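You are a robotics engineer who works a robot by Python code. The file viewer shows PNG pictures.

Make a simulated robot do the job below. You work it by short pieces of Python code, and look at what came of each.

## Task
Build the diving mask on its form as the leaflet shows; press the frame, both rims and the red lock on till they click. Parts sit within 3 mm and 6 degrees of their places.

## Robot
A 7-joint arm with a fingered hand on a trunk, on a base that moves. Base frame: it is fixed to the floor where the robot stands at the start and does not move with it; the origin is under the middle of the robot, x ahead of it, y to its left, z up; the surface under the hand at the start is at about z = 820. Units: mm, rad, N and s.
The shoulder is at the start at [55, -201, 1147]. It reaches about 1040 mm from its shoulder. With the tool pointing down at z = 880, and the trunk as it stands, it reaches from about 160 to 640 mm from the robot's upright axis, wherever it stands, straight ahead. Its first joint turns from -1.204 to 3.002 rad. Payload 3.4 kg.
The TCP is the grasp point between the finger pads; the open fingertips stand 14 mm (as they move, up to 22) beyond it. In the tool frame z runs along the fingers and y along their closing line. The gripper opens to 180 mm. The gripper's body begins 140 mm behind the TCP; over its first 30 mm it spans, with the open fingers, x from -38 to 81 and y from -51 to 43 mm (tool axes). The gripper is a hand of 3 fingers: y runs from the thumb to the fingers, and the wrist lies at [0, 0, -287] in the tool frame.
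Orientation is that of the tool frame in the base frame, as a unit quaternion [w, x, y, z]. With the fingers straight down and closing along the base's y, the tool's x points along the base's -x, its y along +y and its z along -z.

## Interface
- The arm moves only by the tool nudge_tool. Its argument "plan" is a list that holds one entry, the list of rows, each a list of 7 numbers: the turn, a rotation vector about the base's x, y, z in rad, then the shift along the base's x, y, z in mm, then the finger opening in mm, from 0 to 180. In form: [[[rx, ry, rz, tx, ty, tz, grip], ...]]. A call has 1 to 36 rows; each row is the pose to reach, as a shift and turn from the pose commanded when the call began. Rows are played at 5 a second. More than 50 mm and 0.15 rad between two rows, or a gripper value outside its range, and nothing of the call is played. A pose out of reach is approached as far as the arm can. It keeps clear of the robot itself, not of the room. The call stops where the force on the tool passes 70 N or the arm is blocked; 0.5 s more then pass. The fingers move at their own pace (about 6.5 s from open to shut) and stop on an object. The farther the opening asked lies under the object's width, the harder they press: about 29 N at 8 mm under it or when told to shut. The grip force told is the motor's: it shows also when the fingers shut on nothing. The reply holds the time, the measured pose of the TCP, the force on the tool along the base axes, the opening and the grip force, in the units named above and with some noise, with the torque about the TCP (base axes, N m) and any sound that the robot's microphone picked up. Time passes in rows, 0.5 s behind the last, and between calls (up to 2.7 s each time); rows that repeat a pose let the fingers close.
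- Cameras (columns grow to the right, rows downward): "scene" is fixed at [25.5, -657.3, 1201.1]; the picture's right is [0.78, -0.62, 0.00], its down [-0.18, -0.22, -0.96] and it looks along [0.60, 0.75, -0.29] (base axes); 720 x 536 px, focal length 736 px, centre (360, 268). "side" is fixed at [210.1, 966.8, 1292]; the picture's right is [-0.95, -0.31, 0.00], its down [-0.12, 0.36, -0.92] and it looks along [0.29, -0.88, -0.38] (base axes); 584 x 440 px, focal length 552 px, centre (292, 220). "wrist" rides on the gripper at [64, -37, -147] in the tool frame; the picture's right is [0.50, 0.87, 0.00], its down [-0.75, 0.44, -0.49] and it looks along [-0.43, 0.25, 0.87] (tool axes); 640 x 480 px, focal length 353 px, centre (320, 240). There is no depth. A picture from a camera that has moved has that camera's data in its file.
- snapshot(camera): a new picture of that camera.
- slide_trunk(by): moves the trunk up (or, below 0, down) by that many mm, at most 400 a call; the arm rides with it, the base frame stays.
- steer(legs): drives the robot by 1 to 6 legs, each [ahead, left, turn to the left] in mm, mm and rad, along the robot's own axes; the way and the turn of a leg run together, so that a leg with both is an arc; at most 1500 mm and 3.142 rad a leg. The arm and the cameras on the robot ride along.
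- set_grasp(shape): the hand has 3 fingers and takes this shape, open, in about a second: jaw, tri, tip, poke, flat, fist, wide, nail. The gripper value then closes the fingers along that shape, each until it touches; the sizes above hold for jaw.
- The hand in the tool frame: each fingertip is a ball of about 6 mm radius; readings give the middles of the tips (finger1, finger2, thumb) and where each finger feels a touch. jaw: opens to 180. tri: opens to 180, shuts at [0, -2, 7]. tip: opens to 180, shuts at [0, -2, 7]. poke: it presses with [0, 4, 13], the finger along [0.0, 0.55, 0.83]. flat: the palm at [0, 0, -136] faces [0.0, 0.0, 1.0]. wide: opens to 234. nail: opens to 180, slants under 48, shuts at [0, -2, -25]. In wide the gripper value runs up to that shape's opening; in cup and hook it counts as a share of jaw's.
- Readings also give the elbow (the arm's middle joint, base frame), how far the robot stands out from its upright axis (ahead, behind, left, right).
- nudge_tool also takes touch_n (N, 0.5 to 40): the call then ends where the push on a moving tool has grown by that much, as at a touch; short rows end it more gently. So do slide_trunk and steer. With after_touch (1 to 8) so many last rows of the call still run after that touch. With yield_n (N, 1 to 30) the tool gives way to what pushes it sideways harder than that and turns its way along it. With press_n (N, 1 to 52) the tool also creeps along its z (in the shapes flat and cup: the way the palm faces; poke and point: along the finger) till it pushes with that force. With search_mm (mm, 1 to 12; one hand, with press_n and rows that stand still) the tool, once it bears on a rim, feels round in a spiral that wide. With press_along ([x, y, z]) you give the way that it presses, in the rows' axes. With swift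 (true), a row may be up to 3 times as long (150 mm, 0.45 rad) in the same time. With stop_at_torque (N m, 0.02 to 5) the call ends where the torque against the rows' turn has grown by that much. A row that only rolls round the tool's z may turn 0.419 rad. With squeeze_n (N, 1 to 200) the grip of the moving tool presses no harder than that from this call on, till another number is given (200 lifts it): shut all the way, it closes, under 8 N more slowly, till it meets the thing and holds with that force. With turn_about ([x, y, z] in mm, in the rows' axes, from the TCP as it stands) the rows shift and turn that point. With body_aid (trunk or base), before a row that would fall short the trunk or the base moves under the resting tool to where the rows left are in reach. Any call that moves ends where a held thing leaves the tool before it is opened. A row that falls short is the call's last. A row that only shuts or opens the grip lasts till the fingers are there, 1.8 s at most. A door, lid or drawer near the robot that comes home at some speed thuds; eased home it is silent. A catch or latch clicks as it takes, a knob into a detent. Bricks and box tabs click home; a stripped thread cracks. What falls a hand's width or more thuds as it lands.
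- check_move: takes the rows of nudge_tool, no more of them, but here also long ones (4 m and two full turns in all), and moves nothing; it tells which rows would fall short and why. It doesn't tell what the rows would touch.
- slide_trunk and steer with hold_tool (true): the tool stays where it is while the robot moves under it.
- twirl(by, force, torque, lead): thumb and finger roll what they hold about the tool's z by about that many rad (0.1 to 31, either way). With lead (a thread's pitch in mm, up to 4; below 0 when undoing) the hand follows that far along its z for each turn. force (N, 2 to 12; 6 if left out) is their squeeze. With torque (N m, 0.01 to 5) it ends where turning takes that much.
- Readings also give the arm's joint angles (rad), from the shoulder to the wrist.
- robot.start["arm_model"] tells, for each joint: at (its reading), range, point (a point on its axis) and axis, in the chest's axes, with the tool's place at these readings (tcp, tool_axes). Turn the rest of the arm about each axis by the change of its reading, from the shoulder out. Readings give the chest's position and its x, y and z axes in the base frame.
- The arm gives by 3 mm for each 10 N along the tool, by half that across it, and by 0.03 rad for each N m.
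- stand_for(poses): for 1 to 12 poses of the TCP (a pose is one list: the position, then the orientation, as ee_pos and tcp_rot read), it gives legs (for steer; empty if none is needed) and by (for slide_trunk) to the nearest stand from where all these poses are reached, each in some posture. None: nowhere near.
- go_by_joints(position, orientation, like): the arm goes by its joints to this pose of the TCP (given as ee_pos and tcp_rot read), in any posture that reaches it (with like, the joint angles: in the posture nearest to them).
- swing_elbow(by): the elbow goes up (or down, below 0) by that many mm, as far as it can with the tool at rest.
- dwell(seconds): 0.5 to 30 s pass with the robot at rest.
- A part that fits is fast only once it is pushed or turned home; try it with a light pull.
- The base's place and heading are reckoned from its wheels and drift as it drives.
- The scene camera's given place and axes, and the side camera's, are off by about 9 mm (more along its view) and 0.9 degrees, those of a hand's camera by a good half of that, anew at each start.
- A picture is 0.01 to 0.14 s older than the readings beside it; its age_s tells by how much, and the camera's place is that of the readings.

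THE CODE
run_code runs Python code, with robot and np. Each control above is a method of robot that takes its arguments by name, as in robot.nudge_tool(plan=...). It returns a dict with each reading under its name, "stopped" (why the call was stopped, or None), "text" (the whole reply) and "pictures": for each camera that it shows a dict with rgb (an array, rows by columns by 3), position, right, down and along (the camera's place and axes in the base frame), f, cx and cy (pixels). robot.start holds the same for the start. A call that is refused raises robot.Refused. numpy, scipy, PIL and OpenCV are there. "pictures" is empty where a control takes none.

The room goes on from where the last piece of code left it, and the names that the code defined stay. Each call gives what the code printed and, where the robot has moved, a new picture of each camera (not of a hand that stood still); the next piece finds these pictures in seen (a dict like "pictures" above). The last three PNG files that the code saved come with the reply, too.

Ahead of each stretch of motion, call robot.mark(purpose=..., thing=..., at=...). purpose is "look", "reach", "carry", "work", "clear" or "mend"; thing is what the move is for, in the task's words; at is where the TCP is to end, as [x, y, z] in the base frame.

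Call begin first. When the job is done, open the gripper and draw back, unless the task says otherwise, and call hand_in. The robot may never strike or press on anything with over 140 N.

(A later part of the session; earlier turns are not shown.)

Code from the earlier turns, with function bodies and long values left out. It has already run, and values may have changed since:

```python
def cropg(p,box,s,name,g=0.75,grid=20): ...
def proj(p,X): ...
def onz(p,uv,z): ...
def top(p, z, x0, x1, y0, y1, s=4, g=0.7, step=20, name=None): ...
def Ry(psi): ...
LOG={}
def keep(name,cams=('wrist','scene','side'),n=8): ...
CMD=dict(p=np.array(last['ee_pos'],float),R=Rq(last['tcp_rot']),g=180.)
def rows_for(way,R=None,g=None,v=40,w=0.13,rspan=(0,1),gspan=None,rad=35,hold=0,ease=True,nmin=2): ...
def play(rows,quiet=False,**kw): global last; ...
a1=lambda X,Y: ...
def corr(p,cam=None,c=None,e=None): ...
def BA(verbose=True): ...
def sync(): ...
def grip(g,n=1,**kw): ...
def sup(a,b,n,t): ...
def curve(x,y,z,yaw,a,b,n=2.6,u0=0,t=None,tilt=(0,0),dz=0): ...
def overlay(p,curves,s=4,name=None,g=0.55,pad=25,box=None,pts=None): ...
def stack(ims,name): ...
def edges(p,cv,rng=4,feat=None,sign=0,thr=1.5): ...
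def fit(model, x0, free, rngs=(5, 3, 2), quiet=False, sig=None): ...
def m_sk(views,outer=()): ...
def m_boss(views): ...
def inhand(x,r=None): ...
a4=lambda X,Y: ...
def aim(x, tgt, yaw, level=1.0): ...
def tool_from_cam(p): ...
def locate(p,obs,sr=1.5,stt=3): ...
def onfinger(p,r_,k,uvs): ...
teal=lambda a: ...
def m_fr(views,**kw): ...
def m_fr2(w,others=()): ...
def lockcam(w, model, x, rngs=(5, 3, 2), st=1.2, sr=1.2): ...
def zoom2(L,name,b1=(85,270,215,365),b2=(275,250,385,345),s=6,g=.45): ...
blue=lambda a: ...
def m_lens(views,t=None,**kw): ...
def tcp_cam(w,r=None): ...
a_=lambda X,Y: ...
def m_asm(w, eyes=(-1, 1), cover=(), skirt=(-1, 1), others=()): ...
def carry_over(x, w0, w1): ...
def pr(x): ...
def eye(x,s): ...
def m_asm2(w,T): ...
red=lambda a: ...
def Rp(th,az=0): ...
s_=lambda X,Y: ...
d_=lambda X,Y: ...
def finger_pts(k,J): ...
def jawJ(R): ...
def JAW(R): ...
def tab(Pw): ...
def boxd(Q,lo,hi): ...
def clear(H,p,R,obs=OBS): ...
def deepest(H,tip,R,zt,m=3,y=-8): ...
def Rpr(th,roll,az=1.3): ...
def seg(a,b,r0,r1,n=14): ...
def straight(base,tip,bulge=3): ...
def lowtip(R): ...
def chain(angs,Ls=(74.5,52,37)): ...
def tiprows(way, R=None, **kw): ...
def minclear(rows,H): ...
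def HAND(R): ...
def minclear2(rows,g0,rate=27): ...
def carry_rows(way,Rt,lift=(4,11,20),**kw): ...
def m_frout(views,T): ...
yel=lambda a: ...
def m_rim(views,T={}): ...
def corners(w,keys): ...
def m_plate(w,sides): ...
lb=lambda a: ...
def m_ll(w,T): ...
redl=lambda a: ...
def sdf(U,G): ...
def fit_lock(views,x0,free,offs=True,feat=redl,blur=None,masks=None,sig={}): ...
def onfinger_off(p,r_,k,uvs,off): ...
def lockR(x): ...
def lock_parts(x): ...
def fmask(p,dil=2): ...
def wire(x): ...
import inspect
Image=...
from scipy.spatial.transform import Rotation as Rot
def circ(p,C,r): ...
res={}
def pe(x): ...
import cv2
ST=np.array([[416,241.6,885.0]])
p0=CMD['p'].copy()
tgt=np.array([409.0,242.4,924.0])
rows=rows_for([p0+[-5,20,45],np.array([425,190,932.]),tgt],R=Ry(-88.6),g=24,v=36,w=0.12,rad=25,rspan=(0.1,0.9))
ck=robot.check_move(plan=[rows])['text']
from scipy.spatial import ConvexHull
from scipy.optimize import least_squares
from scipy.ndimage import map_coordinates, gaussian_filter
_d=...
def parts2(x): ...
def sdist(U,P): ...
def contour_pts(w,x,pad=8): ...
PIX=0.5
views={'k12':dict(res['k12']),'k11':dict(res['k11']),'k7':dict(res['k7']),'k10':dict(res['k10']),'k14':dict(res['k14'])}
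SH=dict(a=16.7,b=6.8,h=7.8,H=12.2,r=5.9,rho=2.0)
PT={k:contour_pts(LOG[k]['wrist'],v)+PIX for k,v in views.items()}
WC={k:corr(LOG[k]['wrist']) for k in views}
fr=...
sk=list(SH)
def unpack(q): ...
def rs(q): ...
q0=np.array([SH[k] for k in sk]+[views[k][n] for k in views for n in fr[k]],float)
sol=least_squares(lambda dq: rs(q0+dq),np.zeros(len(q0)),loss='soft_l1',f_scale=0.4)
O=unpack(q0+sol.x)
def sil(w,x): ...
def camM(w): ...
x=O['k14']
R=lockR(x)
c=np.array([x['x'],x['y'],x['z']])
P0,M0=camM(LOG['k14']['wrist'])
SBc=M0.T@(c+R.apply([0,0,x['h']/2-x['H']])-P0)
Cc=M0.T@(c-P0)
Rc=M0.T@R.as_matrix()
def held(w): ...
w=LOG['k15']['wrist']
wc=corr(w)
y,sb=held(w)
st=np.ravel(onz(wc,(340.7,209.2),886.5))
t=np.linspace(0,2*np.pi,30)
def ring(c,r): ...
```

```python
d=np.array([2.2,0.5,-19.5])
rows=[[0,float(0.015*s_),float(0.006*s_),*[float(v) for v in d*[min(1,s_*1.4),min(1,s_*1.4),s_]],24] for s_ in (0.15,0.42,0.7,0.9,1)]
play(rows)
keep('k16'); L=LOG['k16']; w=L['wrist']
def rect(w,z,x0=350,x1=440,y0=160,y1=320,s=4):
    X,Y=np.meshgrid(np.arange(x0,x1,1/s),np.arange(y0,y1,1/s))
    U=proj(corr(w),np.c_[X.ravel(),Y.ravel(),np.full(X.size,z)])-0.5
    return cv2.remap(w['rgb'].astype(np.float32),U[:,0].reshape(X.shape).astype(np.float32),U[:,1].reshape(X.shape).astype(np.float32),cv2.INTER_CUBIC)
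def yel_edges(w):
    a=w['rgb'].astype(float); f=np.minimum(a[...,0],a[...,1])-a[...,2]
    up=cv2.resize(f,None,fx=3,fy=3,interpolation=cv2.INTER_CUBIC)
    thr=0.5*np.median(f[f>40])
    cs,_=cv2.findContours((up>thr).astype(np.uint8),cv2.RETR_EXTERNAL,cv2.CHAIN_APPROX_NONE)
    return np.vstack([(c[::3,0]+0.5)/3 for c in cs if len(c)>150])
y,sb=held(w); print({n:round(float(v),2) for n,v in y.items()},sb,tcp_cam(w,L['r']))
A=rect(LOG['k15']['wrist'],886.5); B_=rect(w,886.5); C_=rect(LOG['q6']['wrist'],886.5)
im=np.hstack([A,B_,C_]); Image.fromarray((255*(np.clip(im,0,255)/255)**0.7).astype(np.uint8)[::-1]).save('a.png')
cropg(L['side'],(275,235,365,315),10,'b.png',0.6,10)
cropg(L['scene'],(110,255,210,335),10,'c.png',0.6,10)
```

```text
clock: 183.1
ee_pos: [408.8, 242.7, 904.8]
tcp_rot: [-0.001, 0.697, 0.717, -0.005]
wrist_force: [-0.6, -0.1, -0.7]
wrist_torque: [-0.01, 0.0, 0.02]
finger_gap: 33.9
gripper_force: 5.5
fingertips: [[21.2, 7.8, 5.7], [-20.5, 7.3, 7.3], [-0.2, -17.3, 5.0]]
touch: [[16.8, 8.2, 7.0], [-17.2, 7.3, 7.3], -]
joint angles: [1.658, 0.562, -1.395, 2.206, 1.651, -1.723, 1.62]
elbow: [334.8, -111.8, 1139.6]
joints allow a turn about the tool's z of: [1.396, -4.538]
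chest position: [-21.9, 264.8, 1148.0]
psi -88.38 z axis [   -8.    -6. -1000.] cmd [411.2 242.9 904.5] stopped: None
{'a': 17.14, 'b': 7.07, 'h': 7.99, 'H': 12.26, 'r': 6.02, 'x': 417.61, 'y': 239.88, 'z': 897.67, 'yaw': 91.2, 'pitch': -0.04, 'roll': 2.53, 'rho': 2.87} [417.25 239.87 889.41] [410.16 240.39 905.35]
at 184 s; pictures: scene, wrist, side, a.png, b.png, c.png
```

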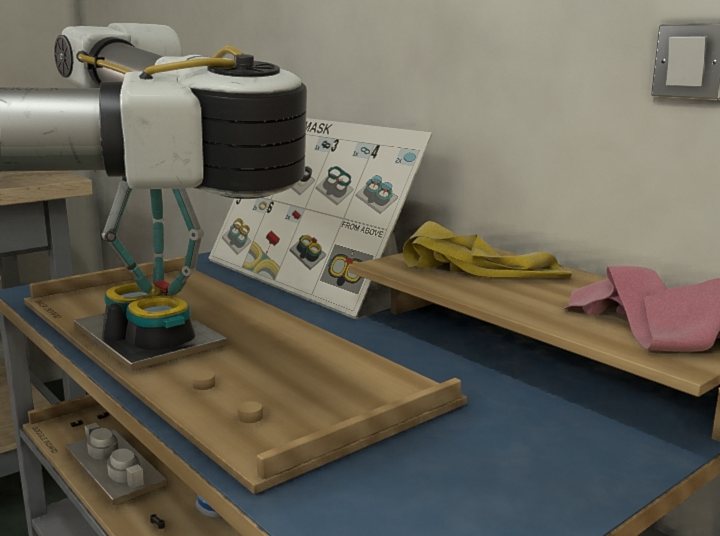

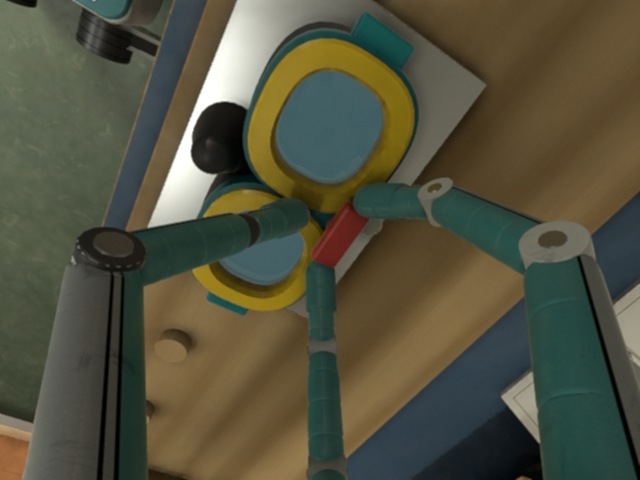

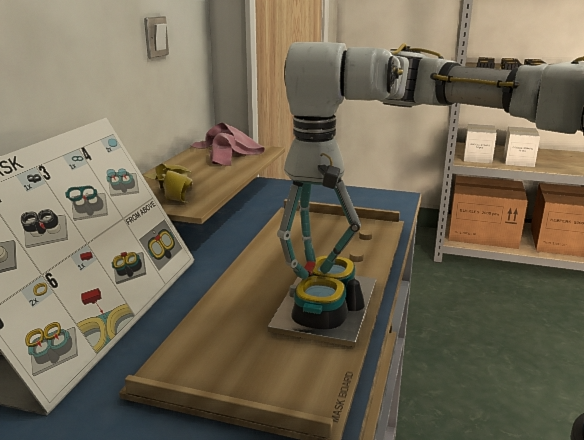

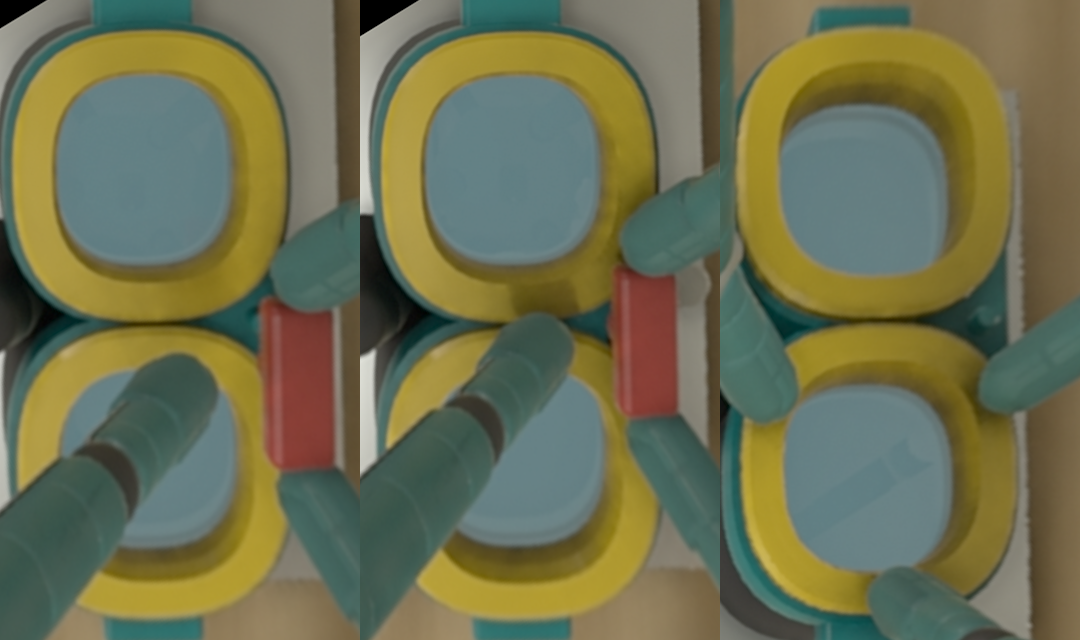

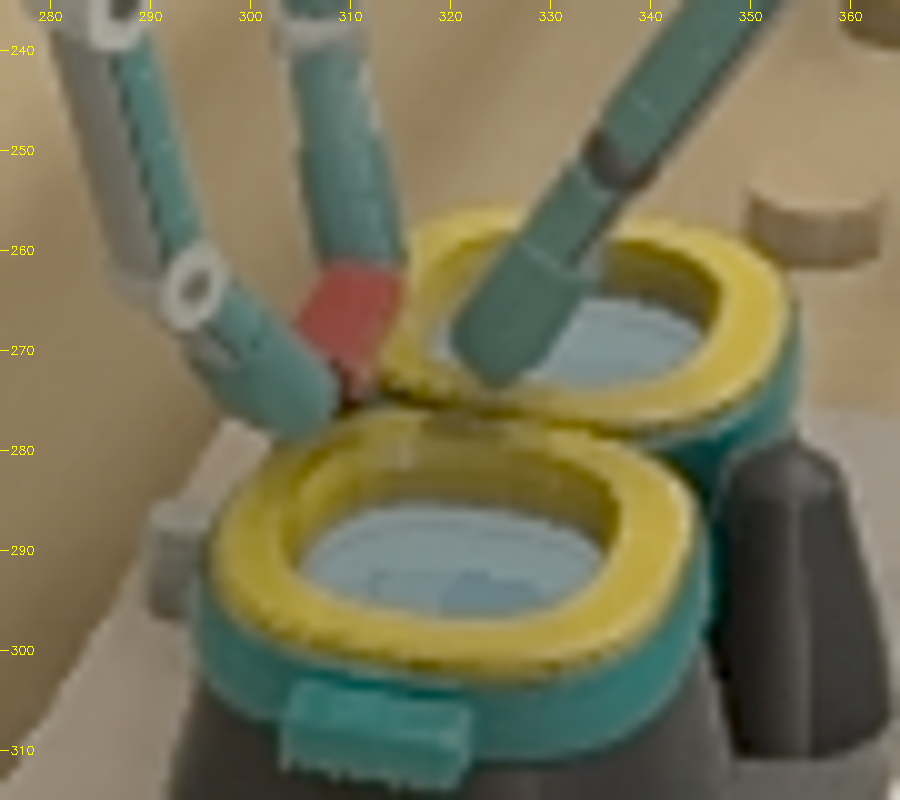

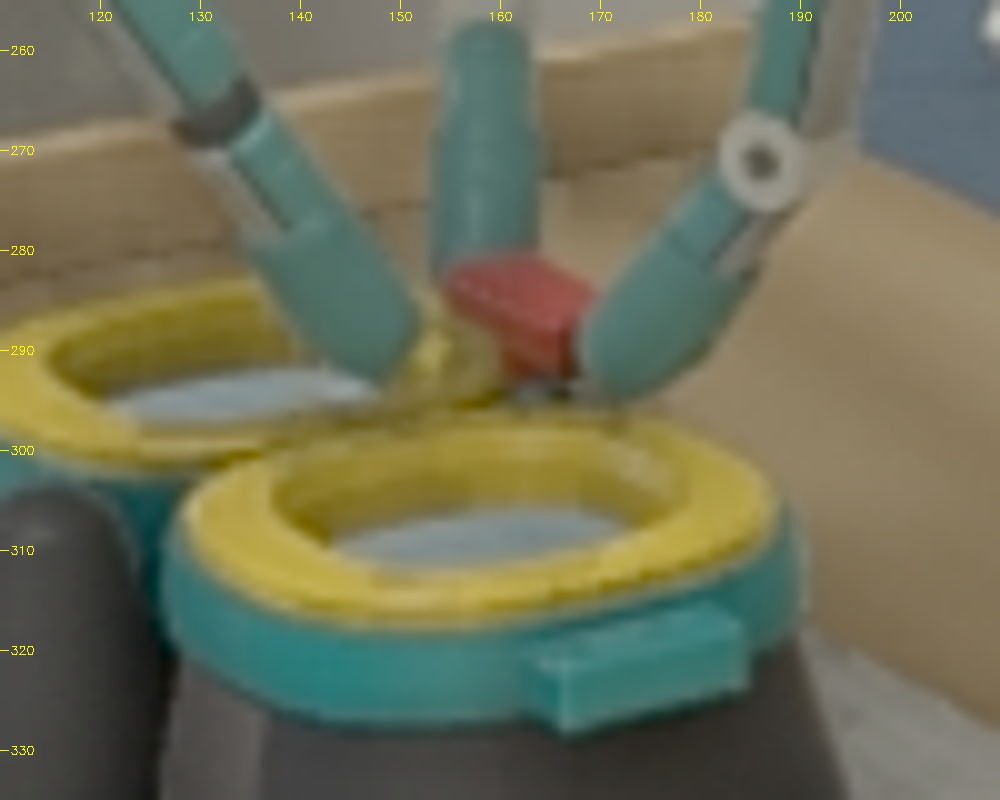

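```python
def occl(L,z,x0=350,x1=440,y0=160,y1=320,s=4):
    m=np.zeros((480,640),np.uint8)
    for a,b,th in [((296,216),(110,265),52),((370,201),(450,205),50),((320,275),(325,480),42),((358,212),(323,260),42)]:
        cv2.line(m,a,b,255,th)
    w=dict(L['wrist']); w['rgb']=np.dstack([m]*3); return rect(w,z)[...,0]<10
def yf(im):
    f=(np.minimum(im[...,0],im[...,1])-im[...,2])/(im.sum(2)+30)
    return gaussian_filter(np.clip(f,0.0,0.25),2.0)
def reg(k0,k1,z=886.5,c=(415.76,239.03),m1=None):
    A=yf(rect(LOG[k0]['wrist'],z)); B=yf(rect(LOG[k1]['wrist'],z)); m=occl(LOG[k0],z)&(occl(LOG[k1],z) if m1 is None else m1)
    m[:,305:]=False; m[:20]=False; m[575:,:]=False
    Y,X=np.nonzero(m[::2,::2]); Y=Y*2.;X=X*2.; cx,cy=(c[0]-350)*4,(c[1]-160)*4; a=A[Y.astype(int),X.astype(int)]
    def r(q):
        sc=1+q[2]/100; th=np.radians(q[3])
        X2=cx+4*q[0]+sc*(np.cos(th)*(X-cx)-np.sin(th)*(Y-cy)); Y2=cy+4*q[1]+sc*(np.sin(th)*(X-cx)+np.cos(th)*(Y-cy))
        return map_coordinates(B,[Y2,X2],order=1,mode='nearest')-a
    s=least_squares(lambda q:r(q-10),np.array([11.,10,10,10]),diff_step=2e-3,loss='soft_l1',f_scale=0.03)
    return s.x-10
q=reg('k15','k16'); print(q)
st16=st+[q[0],q[1],0]; print(st16, sb, st16-sb)
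print(proj(corr(w),st16[None]),proj(corr(w),sb[None]))
overlay(w,sil(w,y)+[ring(st16,3),ring(np.r_[sb[:2],886.5],6)],s=10,name='a.png',box=(295,185,385,275),g=0.5)
```

```text
[ 2.09 -0.16 -0.12 -0.08]
[417.85 238.87 886.5 ] [417.25 239.87 889.41] [ 0.6  -1.01 -2.91]
[[338.08 227.46]] [[338.39 228.04]]
at 184 s; pictures: a.png
```

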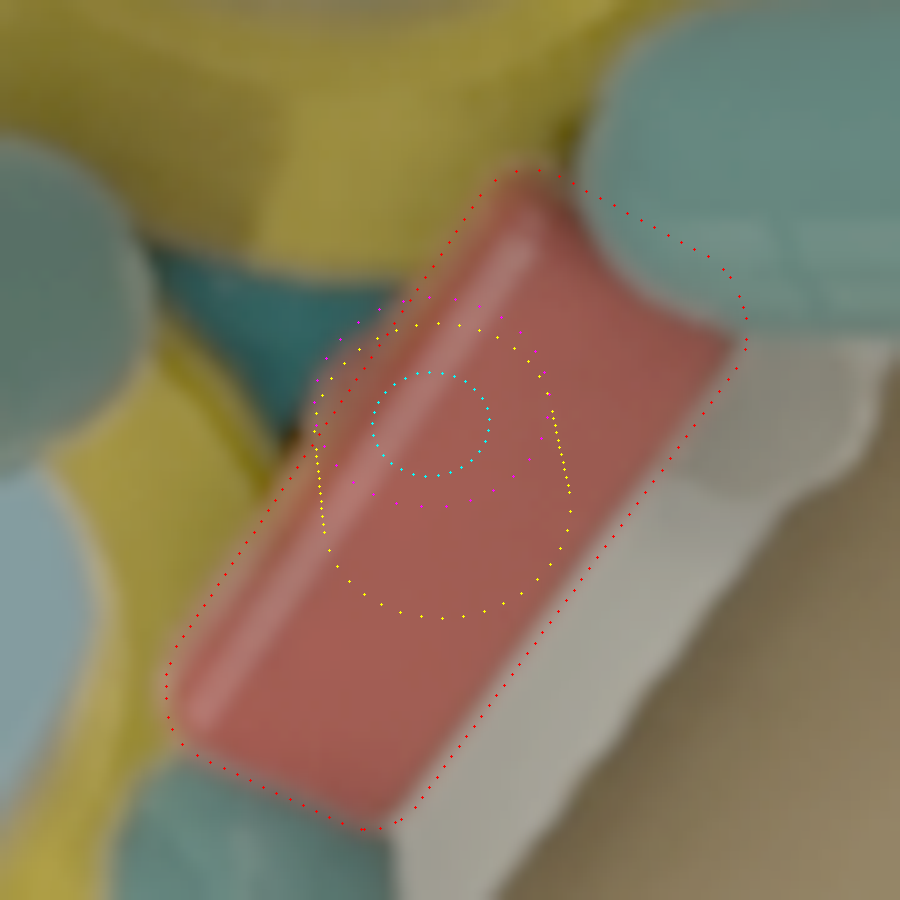

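```python
rows=[[0,0,0,0.6,-0.8,-0.8,24],[0,0,0,0.8,-1.1,-2,24],[0,0,0,0.8,-1.1,-3.2,24],[0,0,0,0.8,-1.1,-4.3,24]]
play(rows)
keep('k17'); L=LOG['k17']; w=L['wrist']
y,sb=held(w); q=reg('k15','k17'); st17=st+[q[0],q[1],0]; print(q,st17,sb,st17-sb,tcp_cam(w,L['r']))
overlay(w,sil(w,y)+[ring(st17,3)],s=10,name='a.png',box=(295,185,385,275),g=0.5)
cropg(L['side'],(275,235,365,315),10,'b.png',0.6,10)
cropg(L['scene'],(110,255,210,335),10,'c.png',0.6,10)
```

```text
clock: 186.8
ee_pos: [411.7, 241.7, 901.7]
tcp_rot: [-0.001, 0.697, 0.717, -0.005]
wrist_force: [-0.5, -0.4, 0.7]
wrist_torque: [0.0, -0.03, -0.02]
finger_gap: 33.5
gripper_force: 5.9
fingertips: [[22.8, 7.9, 6.3], [-20.5, 7.3, 7.3], [-0.2, -17.3, 5.0]]
touch: [[16.8, 8.7, 6.1], [-17.5, 7.1, 6.6], -]
joint angles: [1.651, 0.567, -1.4, 2.206, 1.641, -1.719, 1.614]
elbow: [336.6, -111.0, 1139.6]
joints allow a turn about the tool's z of: [1.396, -4.538]
chest position: [-22.1, 264.7, 1148.0]
psi -88.38 z axis [   -8.    -6. -1000.] cmd [412.  241.8 900.2] stopped: None
[ 0.09 -0.75 -0.63 -0.15] [415.85 238.28 886.5 ] [417.   237.43 885.42] [-1.15  0.84  1.08] [410.   237.72 901.48]
at 188 s; pictures: scene, wrist, side, a.png, b.png, c.png
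```

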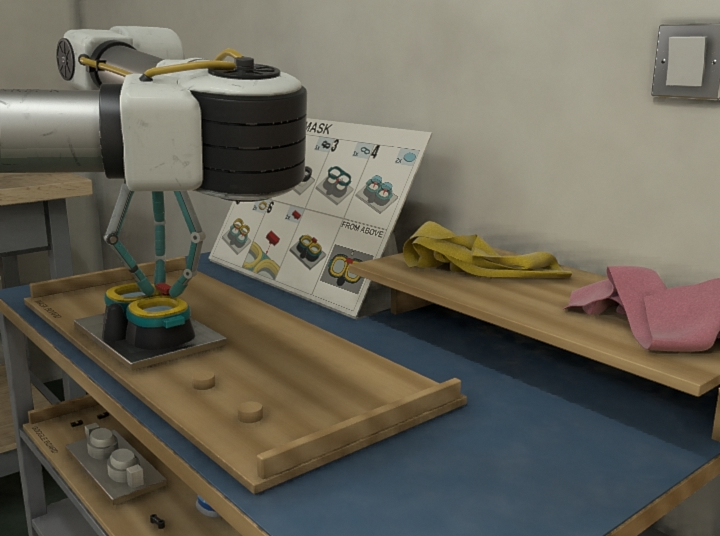

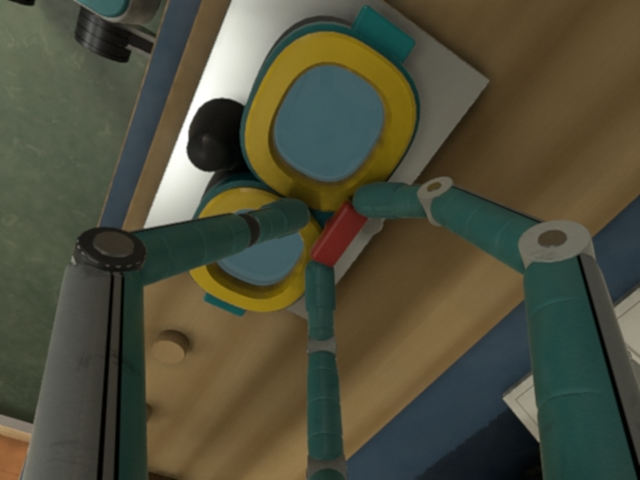

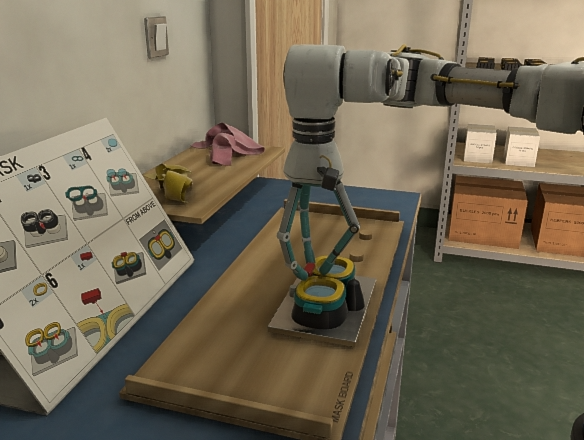

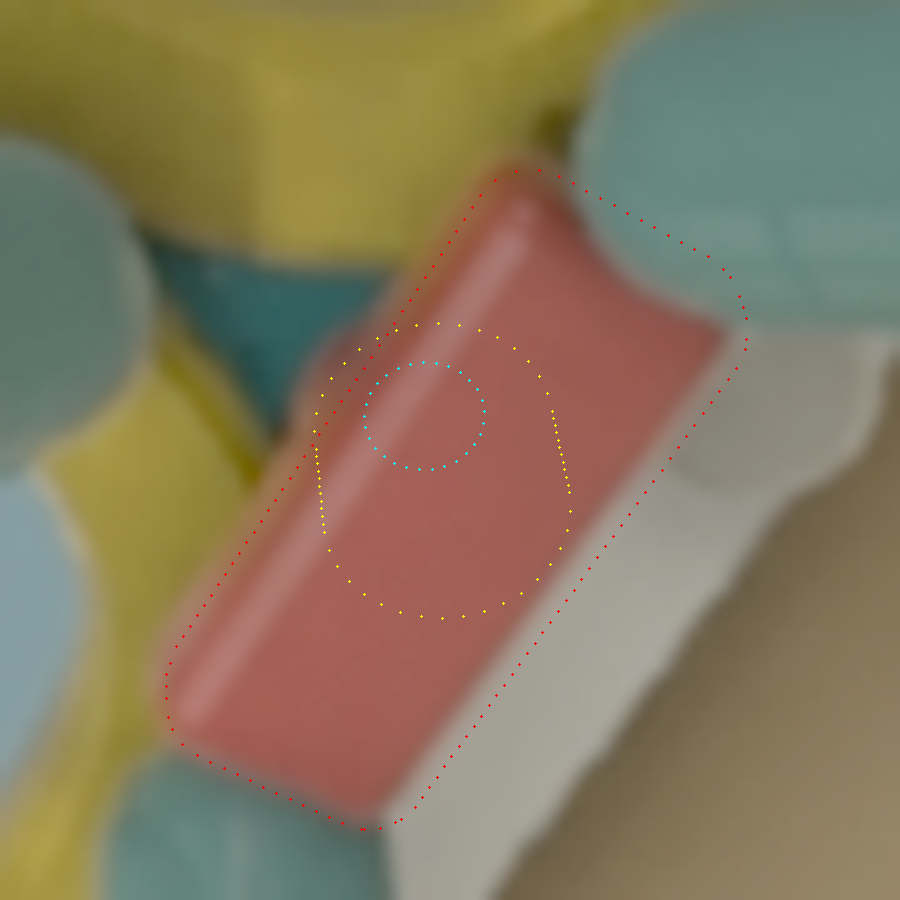

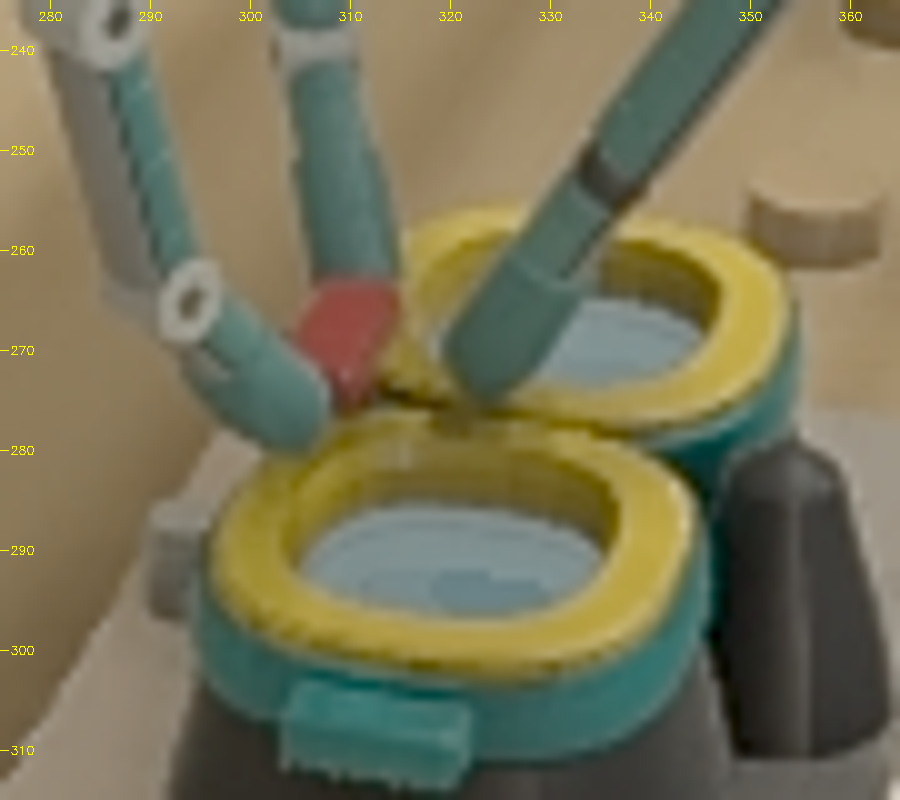

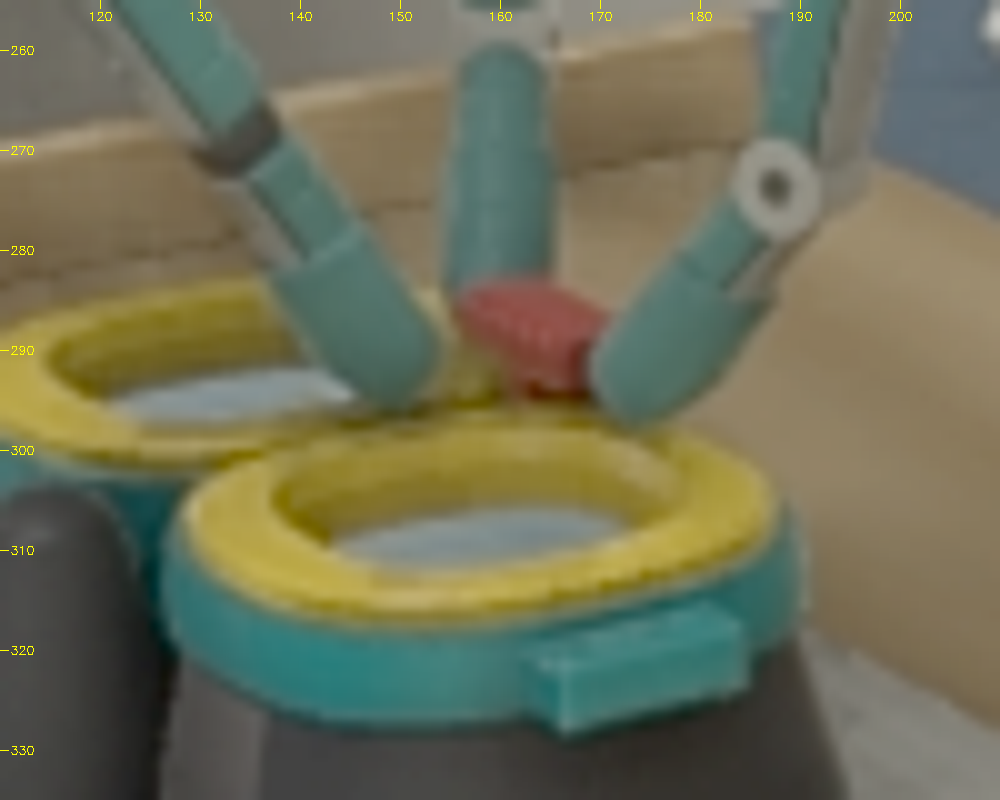

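```python
rows=[[0,0,0,-0.3,0.2,-1,24],[0,0,0,-0.5,0.3,-2,24],[0,0,0,-0.5,0.3,-2.8,24]]
play(rows)
keep('k18'); L=LOG['k18']; w=L['wrist']
y,sb=held(w); q=reg('k15','k18'); st18=st+[q[0],q[1],0]; print(q,st18,sb,st18-sb,tcp_cam(w,L['r']),proj(corr(w),st18[None]))
overlay(w,sil(w,y)+[ring(st18,3)],s=10,name='a.png',box=(295,185,385,275),g=0.5)
cropg(L['side'],(275,235,365,315),10,'b.png',0.6,10)
cropg(L['scene'],(110,255,210,335),10,'c.png',0.6,10)
```

```text
clock: 190.5
ee_pos: [411.4, 241.2, 901.0]
tcp_rot: [-0.005, 0.696, 0.718, -0.003]
wrist_force: [-0.2, -0.1, 4.6]
wrist_torque: [-0.03, -0.03, -0.02]
finger_gap: 33.5
gripper_force: 5.7
fingertips: [[21.1, 7.9, 5.8], [-21.2, 8.5, 5.4], [-0.2, -17.3, 5.0]]
touch: [[18.6, 7.5, 8.0], [-18.6, 8.8, 8.1], -]
joint angles: [1.648, 0.569, -1.396, 2.203, 1.642, -1.716, 1.607]
elbow: [338.1, -113.0, 1139.0]
joints allow a turn about the tool's z of: [1.396, -4.538]
chest position: [-22.4, 264.7, 1148.1]
psi -88.22 z axis [  -11.     3. -1000.] cmd [411.5 242.1 897.4] stopped: None
[ 1.31  0.27 -0.6  -0.14] [417.06 239.3  886.5 ] [418.36 238.7  884.86] [-1.29  0.6   1.64] [411.66 239.37 900.8 ] [[337.  227.4]]
at 191 s; pictures: scene, wrist, side, a.png, b.png, c.png
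```

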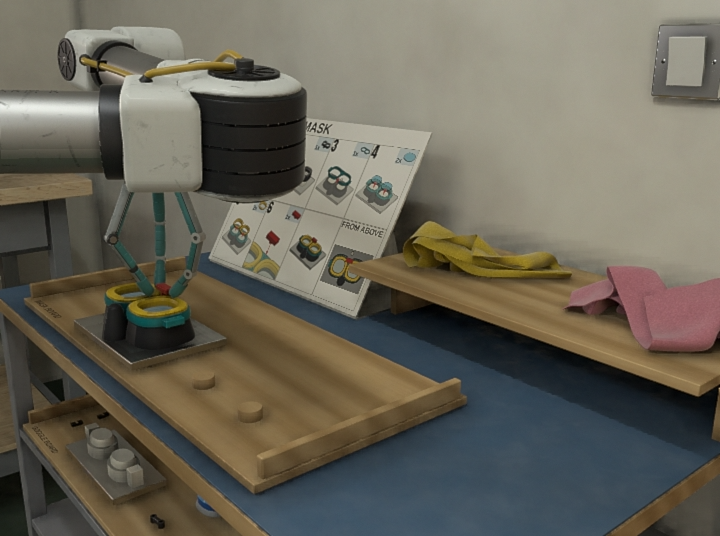

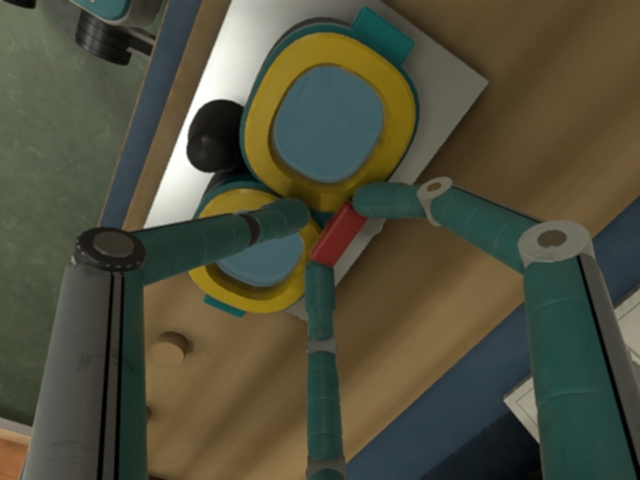

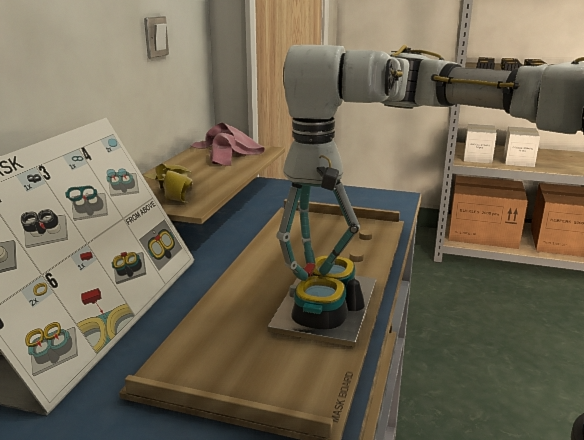

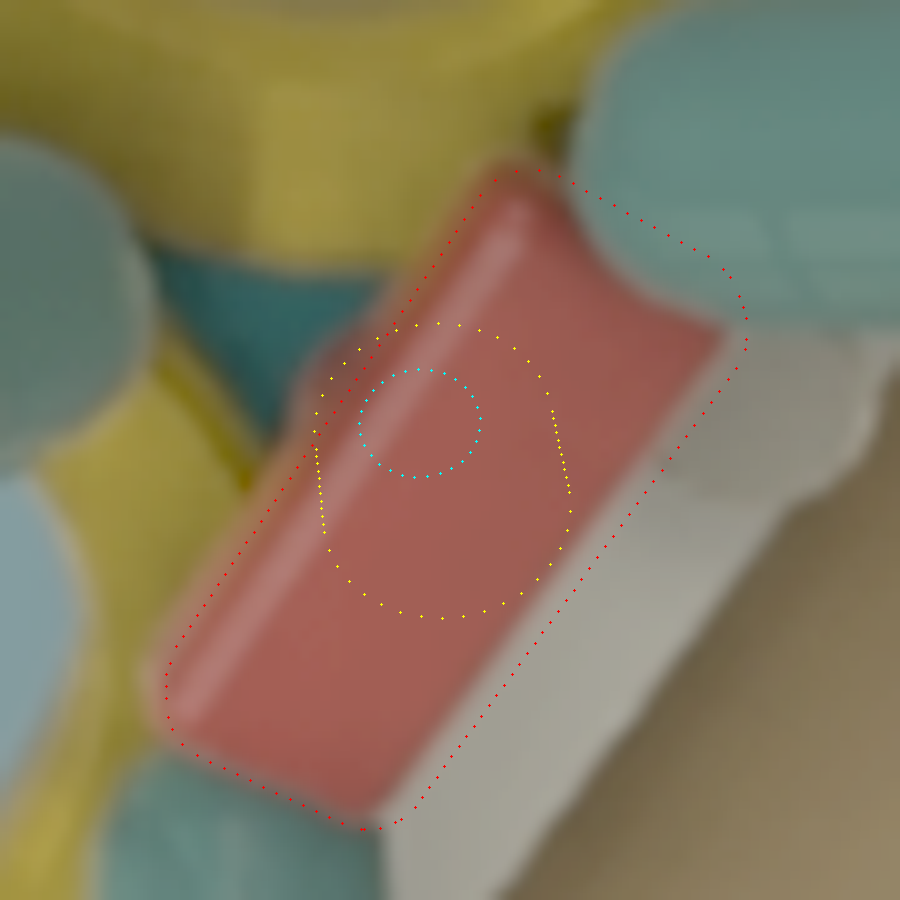

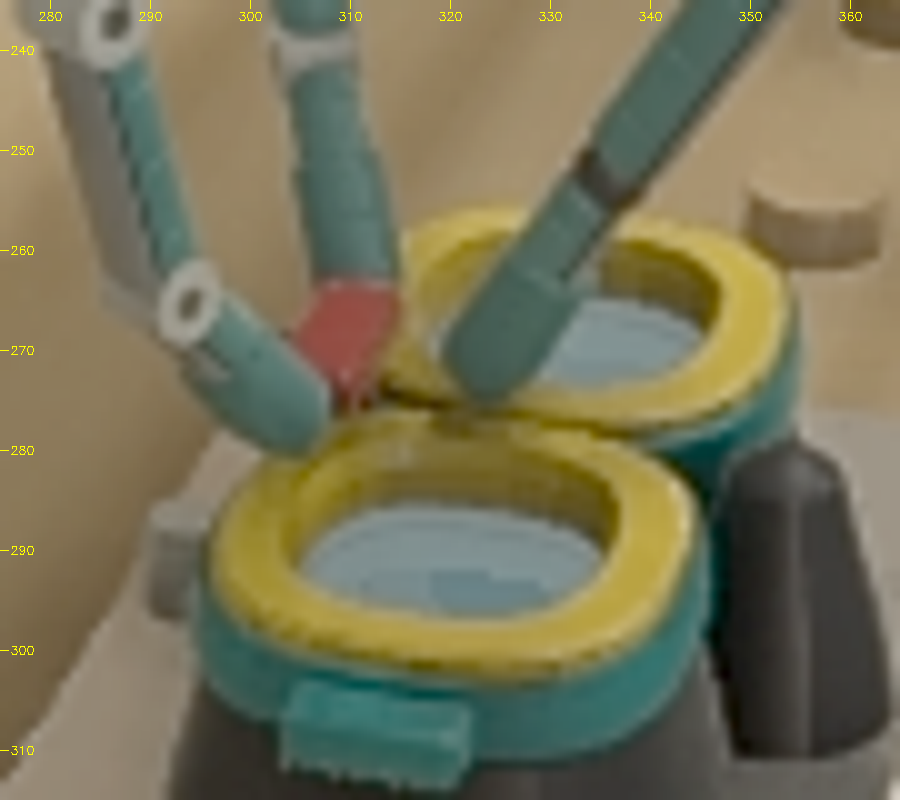

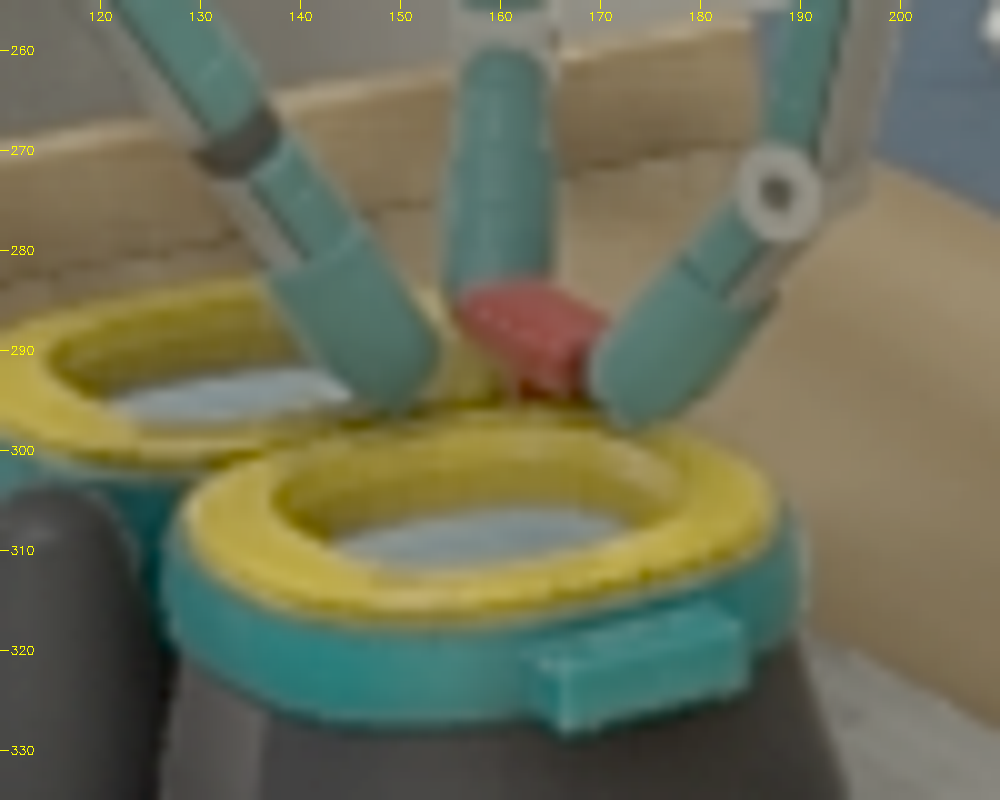

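```python
robot.mark(purpose='clear',thing='red lock',at=[407.0,242.0,901.0])
def chk(k):
    global L,w
    keep(k); L=LOG[k]; w=L['wrist']
    q=reg('k15',k); s_=st+[q[0],q[1],0]; tc=tcp_cam(w,L['r'])
    print(q,'stud',s_,'stud-tcp',s_-tc,proj(corr(w),s_[None]))
    y=dict(O['k14']); y.update(x=s_[0],y=s_[1],z=885+8.26,yaw=91.2,pitch=0,roll=0)
    overlay(w,sil(w,y)+[ring(s_,3)],s=10,name='a.png',box=(295,185,395,285),g=0.5)
    cropg(L['side'],(275,235,365,315),10,'b.png',0.6,10)
    cropg(L['scene'],(110,255,210,335),10,'c.png',0.6,10)
    return s_,tc
play([[0,0,0,-1.6,0,1.5,24],[0,0,0,-2.2,0,2.3,24]],squeeze_n=3.5)
s_,tc=chk('k19')
```

```text
clock: 192.2
ee_pos: [408.5, 241.4, 901.3]
tcp_rot: [-0.006, 0.696, 0.718, -0.004]
wrist_force: [-0.1, -0.6, 0.8]
wrist_torque: [0.01, 0.0, -0.04]
finger_gap: 35.2
gripper_force: 3.5
fingertips: [[21.4, 9.3, 6.9], [-20.6, 9.0, 7.2], [0.5, -19.2, 6.3]]
touch: [[17.0, 8.8, 6.3], [-18.3, 8.7, 8.3], -]
joint angles: [1.649, 0.569, -1.395, 2.208, 1.648, -1.716, 1.613]
elbow: [335.2, -112.3, 1139.9]
joints allow a turn about the tool's z of: [1.396, -4.538]
chest position: [-22.2, 264.6, 1148.0]
psi -88.22 z axis [  -14.     3. -1000.] cmd [409.3 242.1 899.7] stopped: None
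[ 2.2  -0.27  0.3  -0.04] stud [417.95 238.76 886.5 ] stud-tcp [  8.24  -1.   -16.2 ] [[340.28 229.71]]
at 193 s; pictures: scene, wrist, side, a.png, b.png, c.png
```

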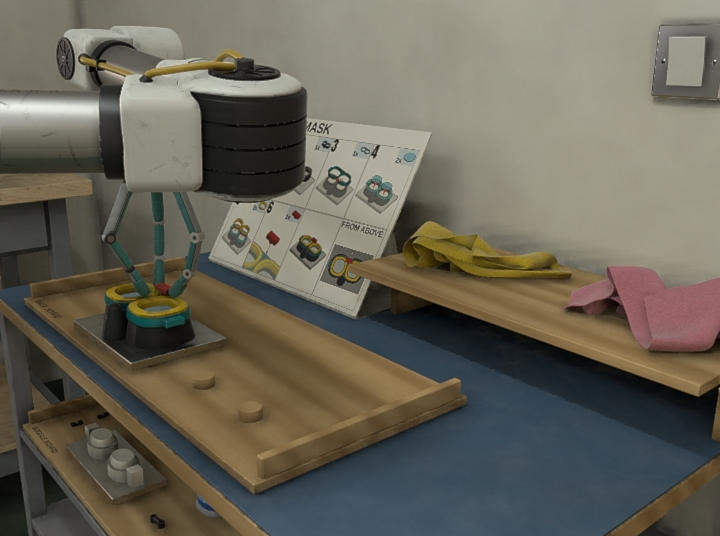

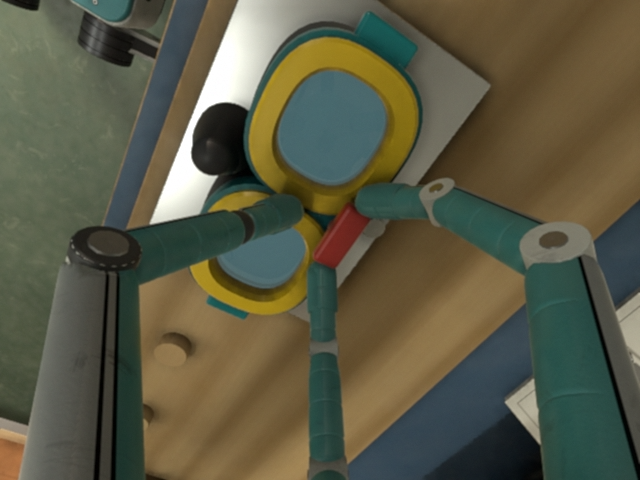

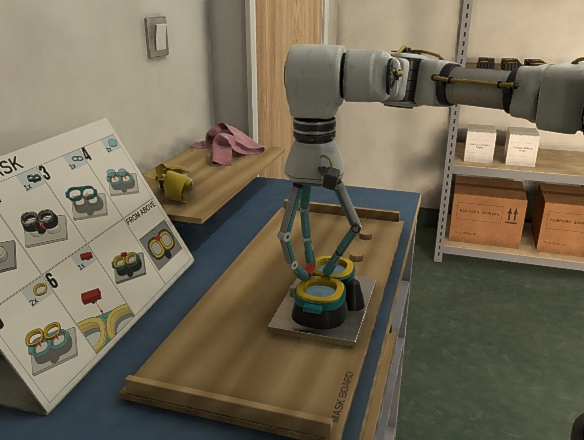

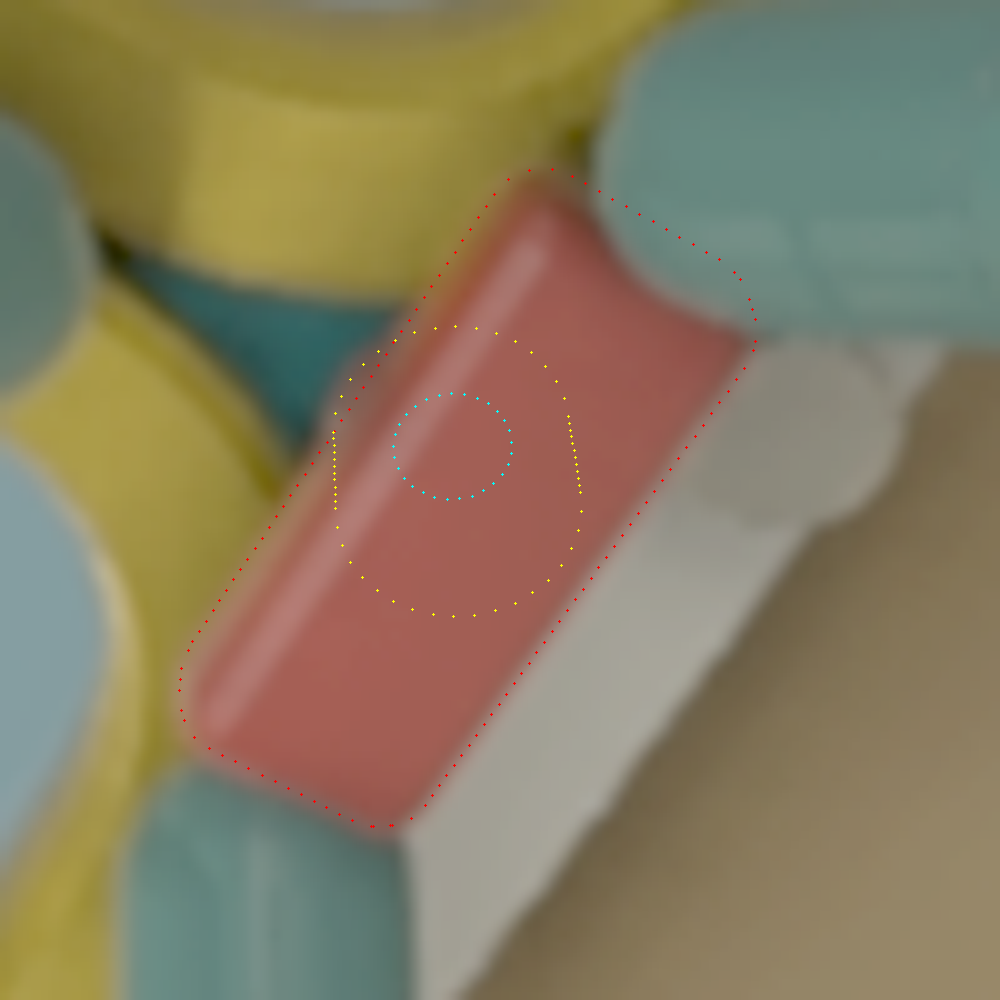

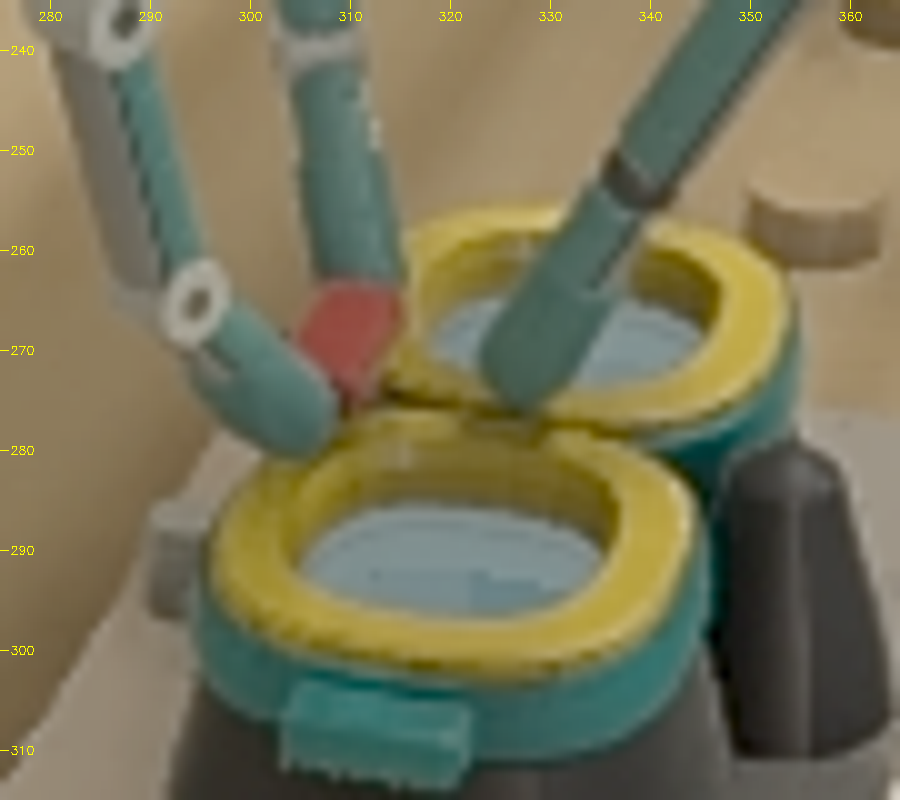

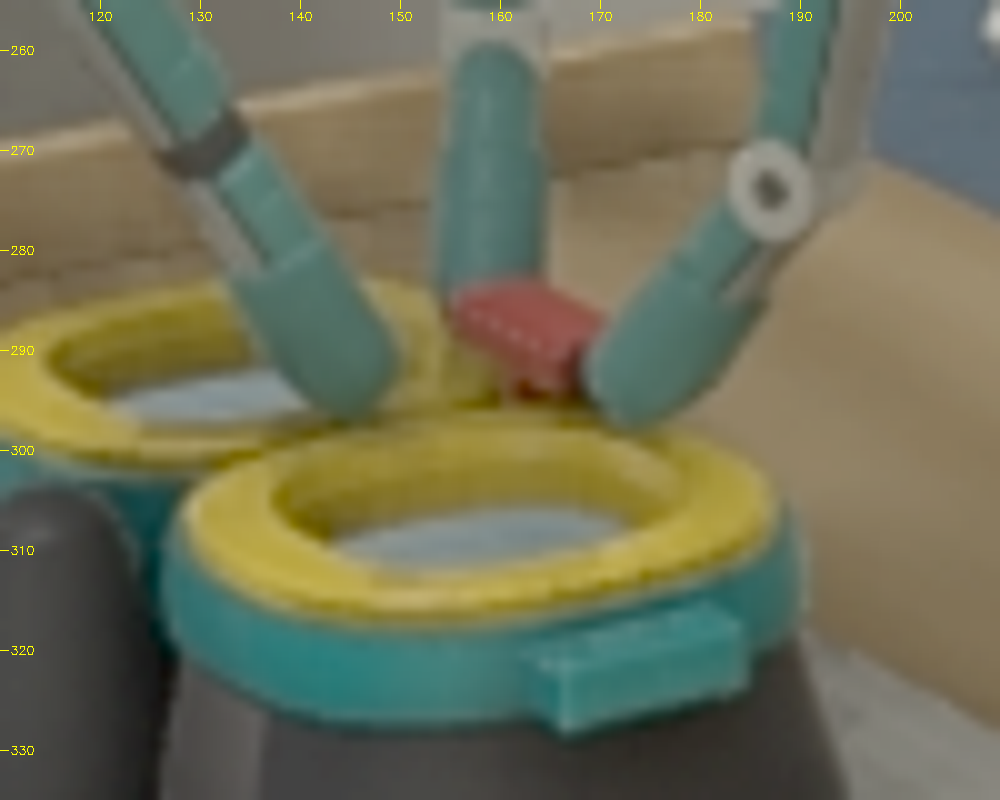

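```python
play([[0,0,0,-1.2,0,0.3,24],[0,0,0,-1.7,0,0.5,24]],squeeze_n=1.3)
play([[0,0,0,-0.8,0,0.5,46],[0,0,0,-1.0,0,1.2,46],[0,0,0,-1.0,0,2.5,46],[0,0,0,-1.0,0,4,46]])
s_,tc=chk('k20')
```

```text
clock: 195.9
ee_pos: [406.3, 242.2, 902.0]
tcp_rot: [-0.006, 0.696, 0.718, -0.004]
wrist_force: [-0.2, 0.2, 0.5]
wrist_torque: [0.01, 0.0, 0.01]
finger_gap: 37.6
gripper_force: 1.7
fingertips: [[21.2, 11.4, 6.3], [-21.9, 11.2, 7.0], [0.6, -23.1, 7.3]]
touch: [[18.6, 12.3, 10.2], [-16.6, 11.1, 7.6], -]
joint angles: [1.649, 0.571, -1.395, 2.213, 1.649, -1.716, 1.618]
elbow: [336.5, -113.0, 1139.7]
joints allow a turn about the tool's z of: [1.396, -4.538]
chest position: [-22.2, 264.7, 1148.0]
psi -88.22 z axis [  -14.     3. -1000.] cmd [407.6 242.1 900.2] stopped: None
clock: 197.6
ee_pos: [406.8, 242.2, 905.0]
tcp_rot: [-0.006, 0.696, 0.718, -0.004]
wrist_force: [-0.1, 0.1, 0.0]
wrist_torque: [-0.01, 0.0, 0.01]
finger_gap: 47.6
gripper_force: 0.1
fingertips: [[24.7, 14.5, 7.2], [-25.4, 15.2, 7.5], [0.5, -29.6, 7.2]]
joint angles: [1.653, 0.571, -1.389, 2.213, 1.656, -1.719, 1.62]
elbow: [336.3, -111.7, 1138.8]
joints allow a turn about the tool's z of: [1.396, -4.538]
chest position: [-22.0, 264.7, 1148.0]
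psi -88.22 z axis [  -14.     3. -1000.] cmd [406.6 242.1 904.2] stopped: None
[ 1.84 -0.85  0.13 -0.19] stud [417.6  238.18 886.5 ] stud-tcp [ 10.49  -1.18 -18.9 ] [[343.77 229.25]]
at 198 s; pictures: scene, wrist, side, a.png, b.png, c.png
```

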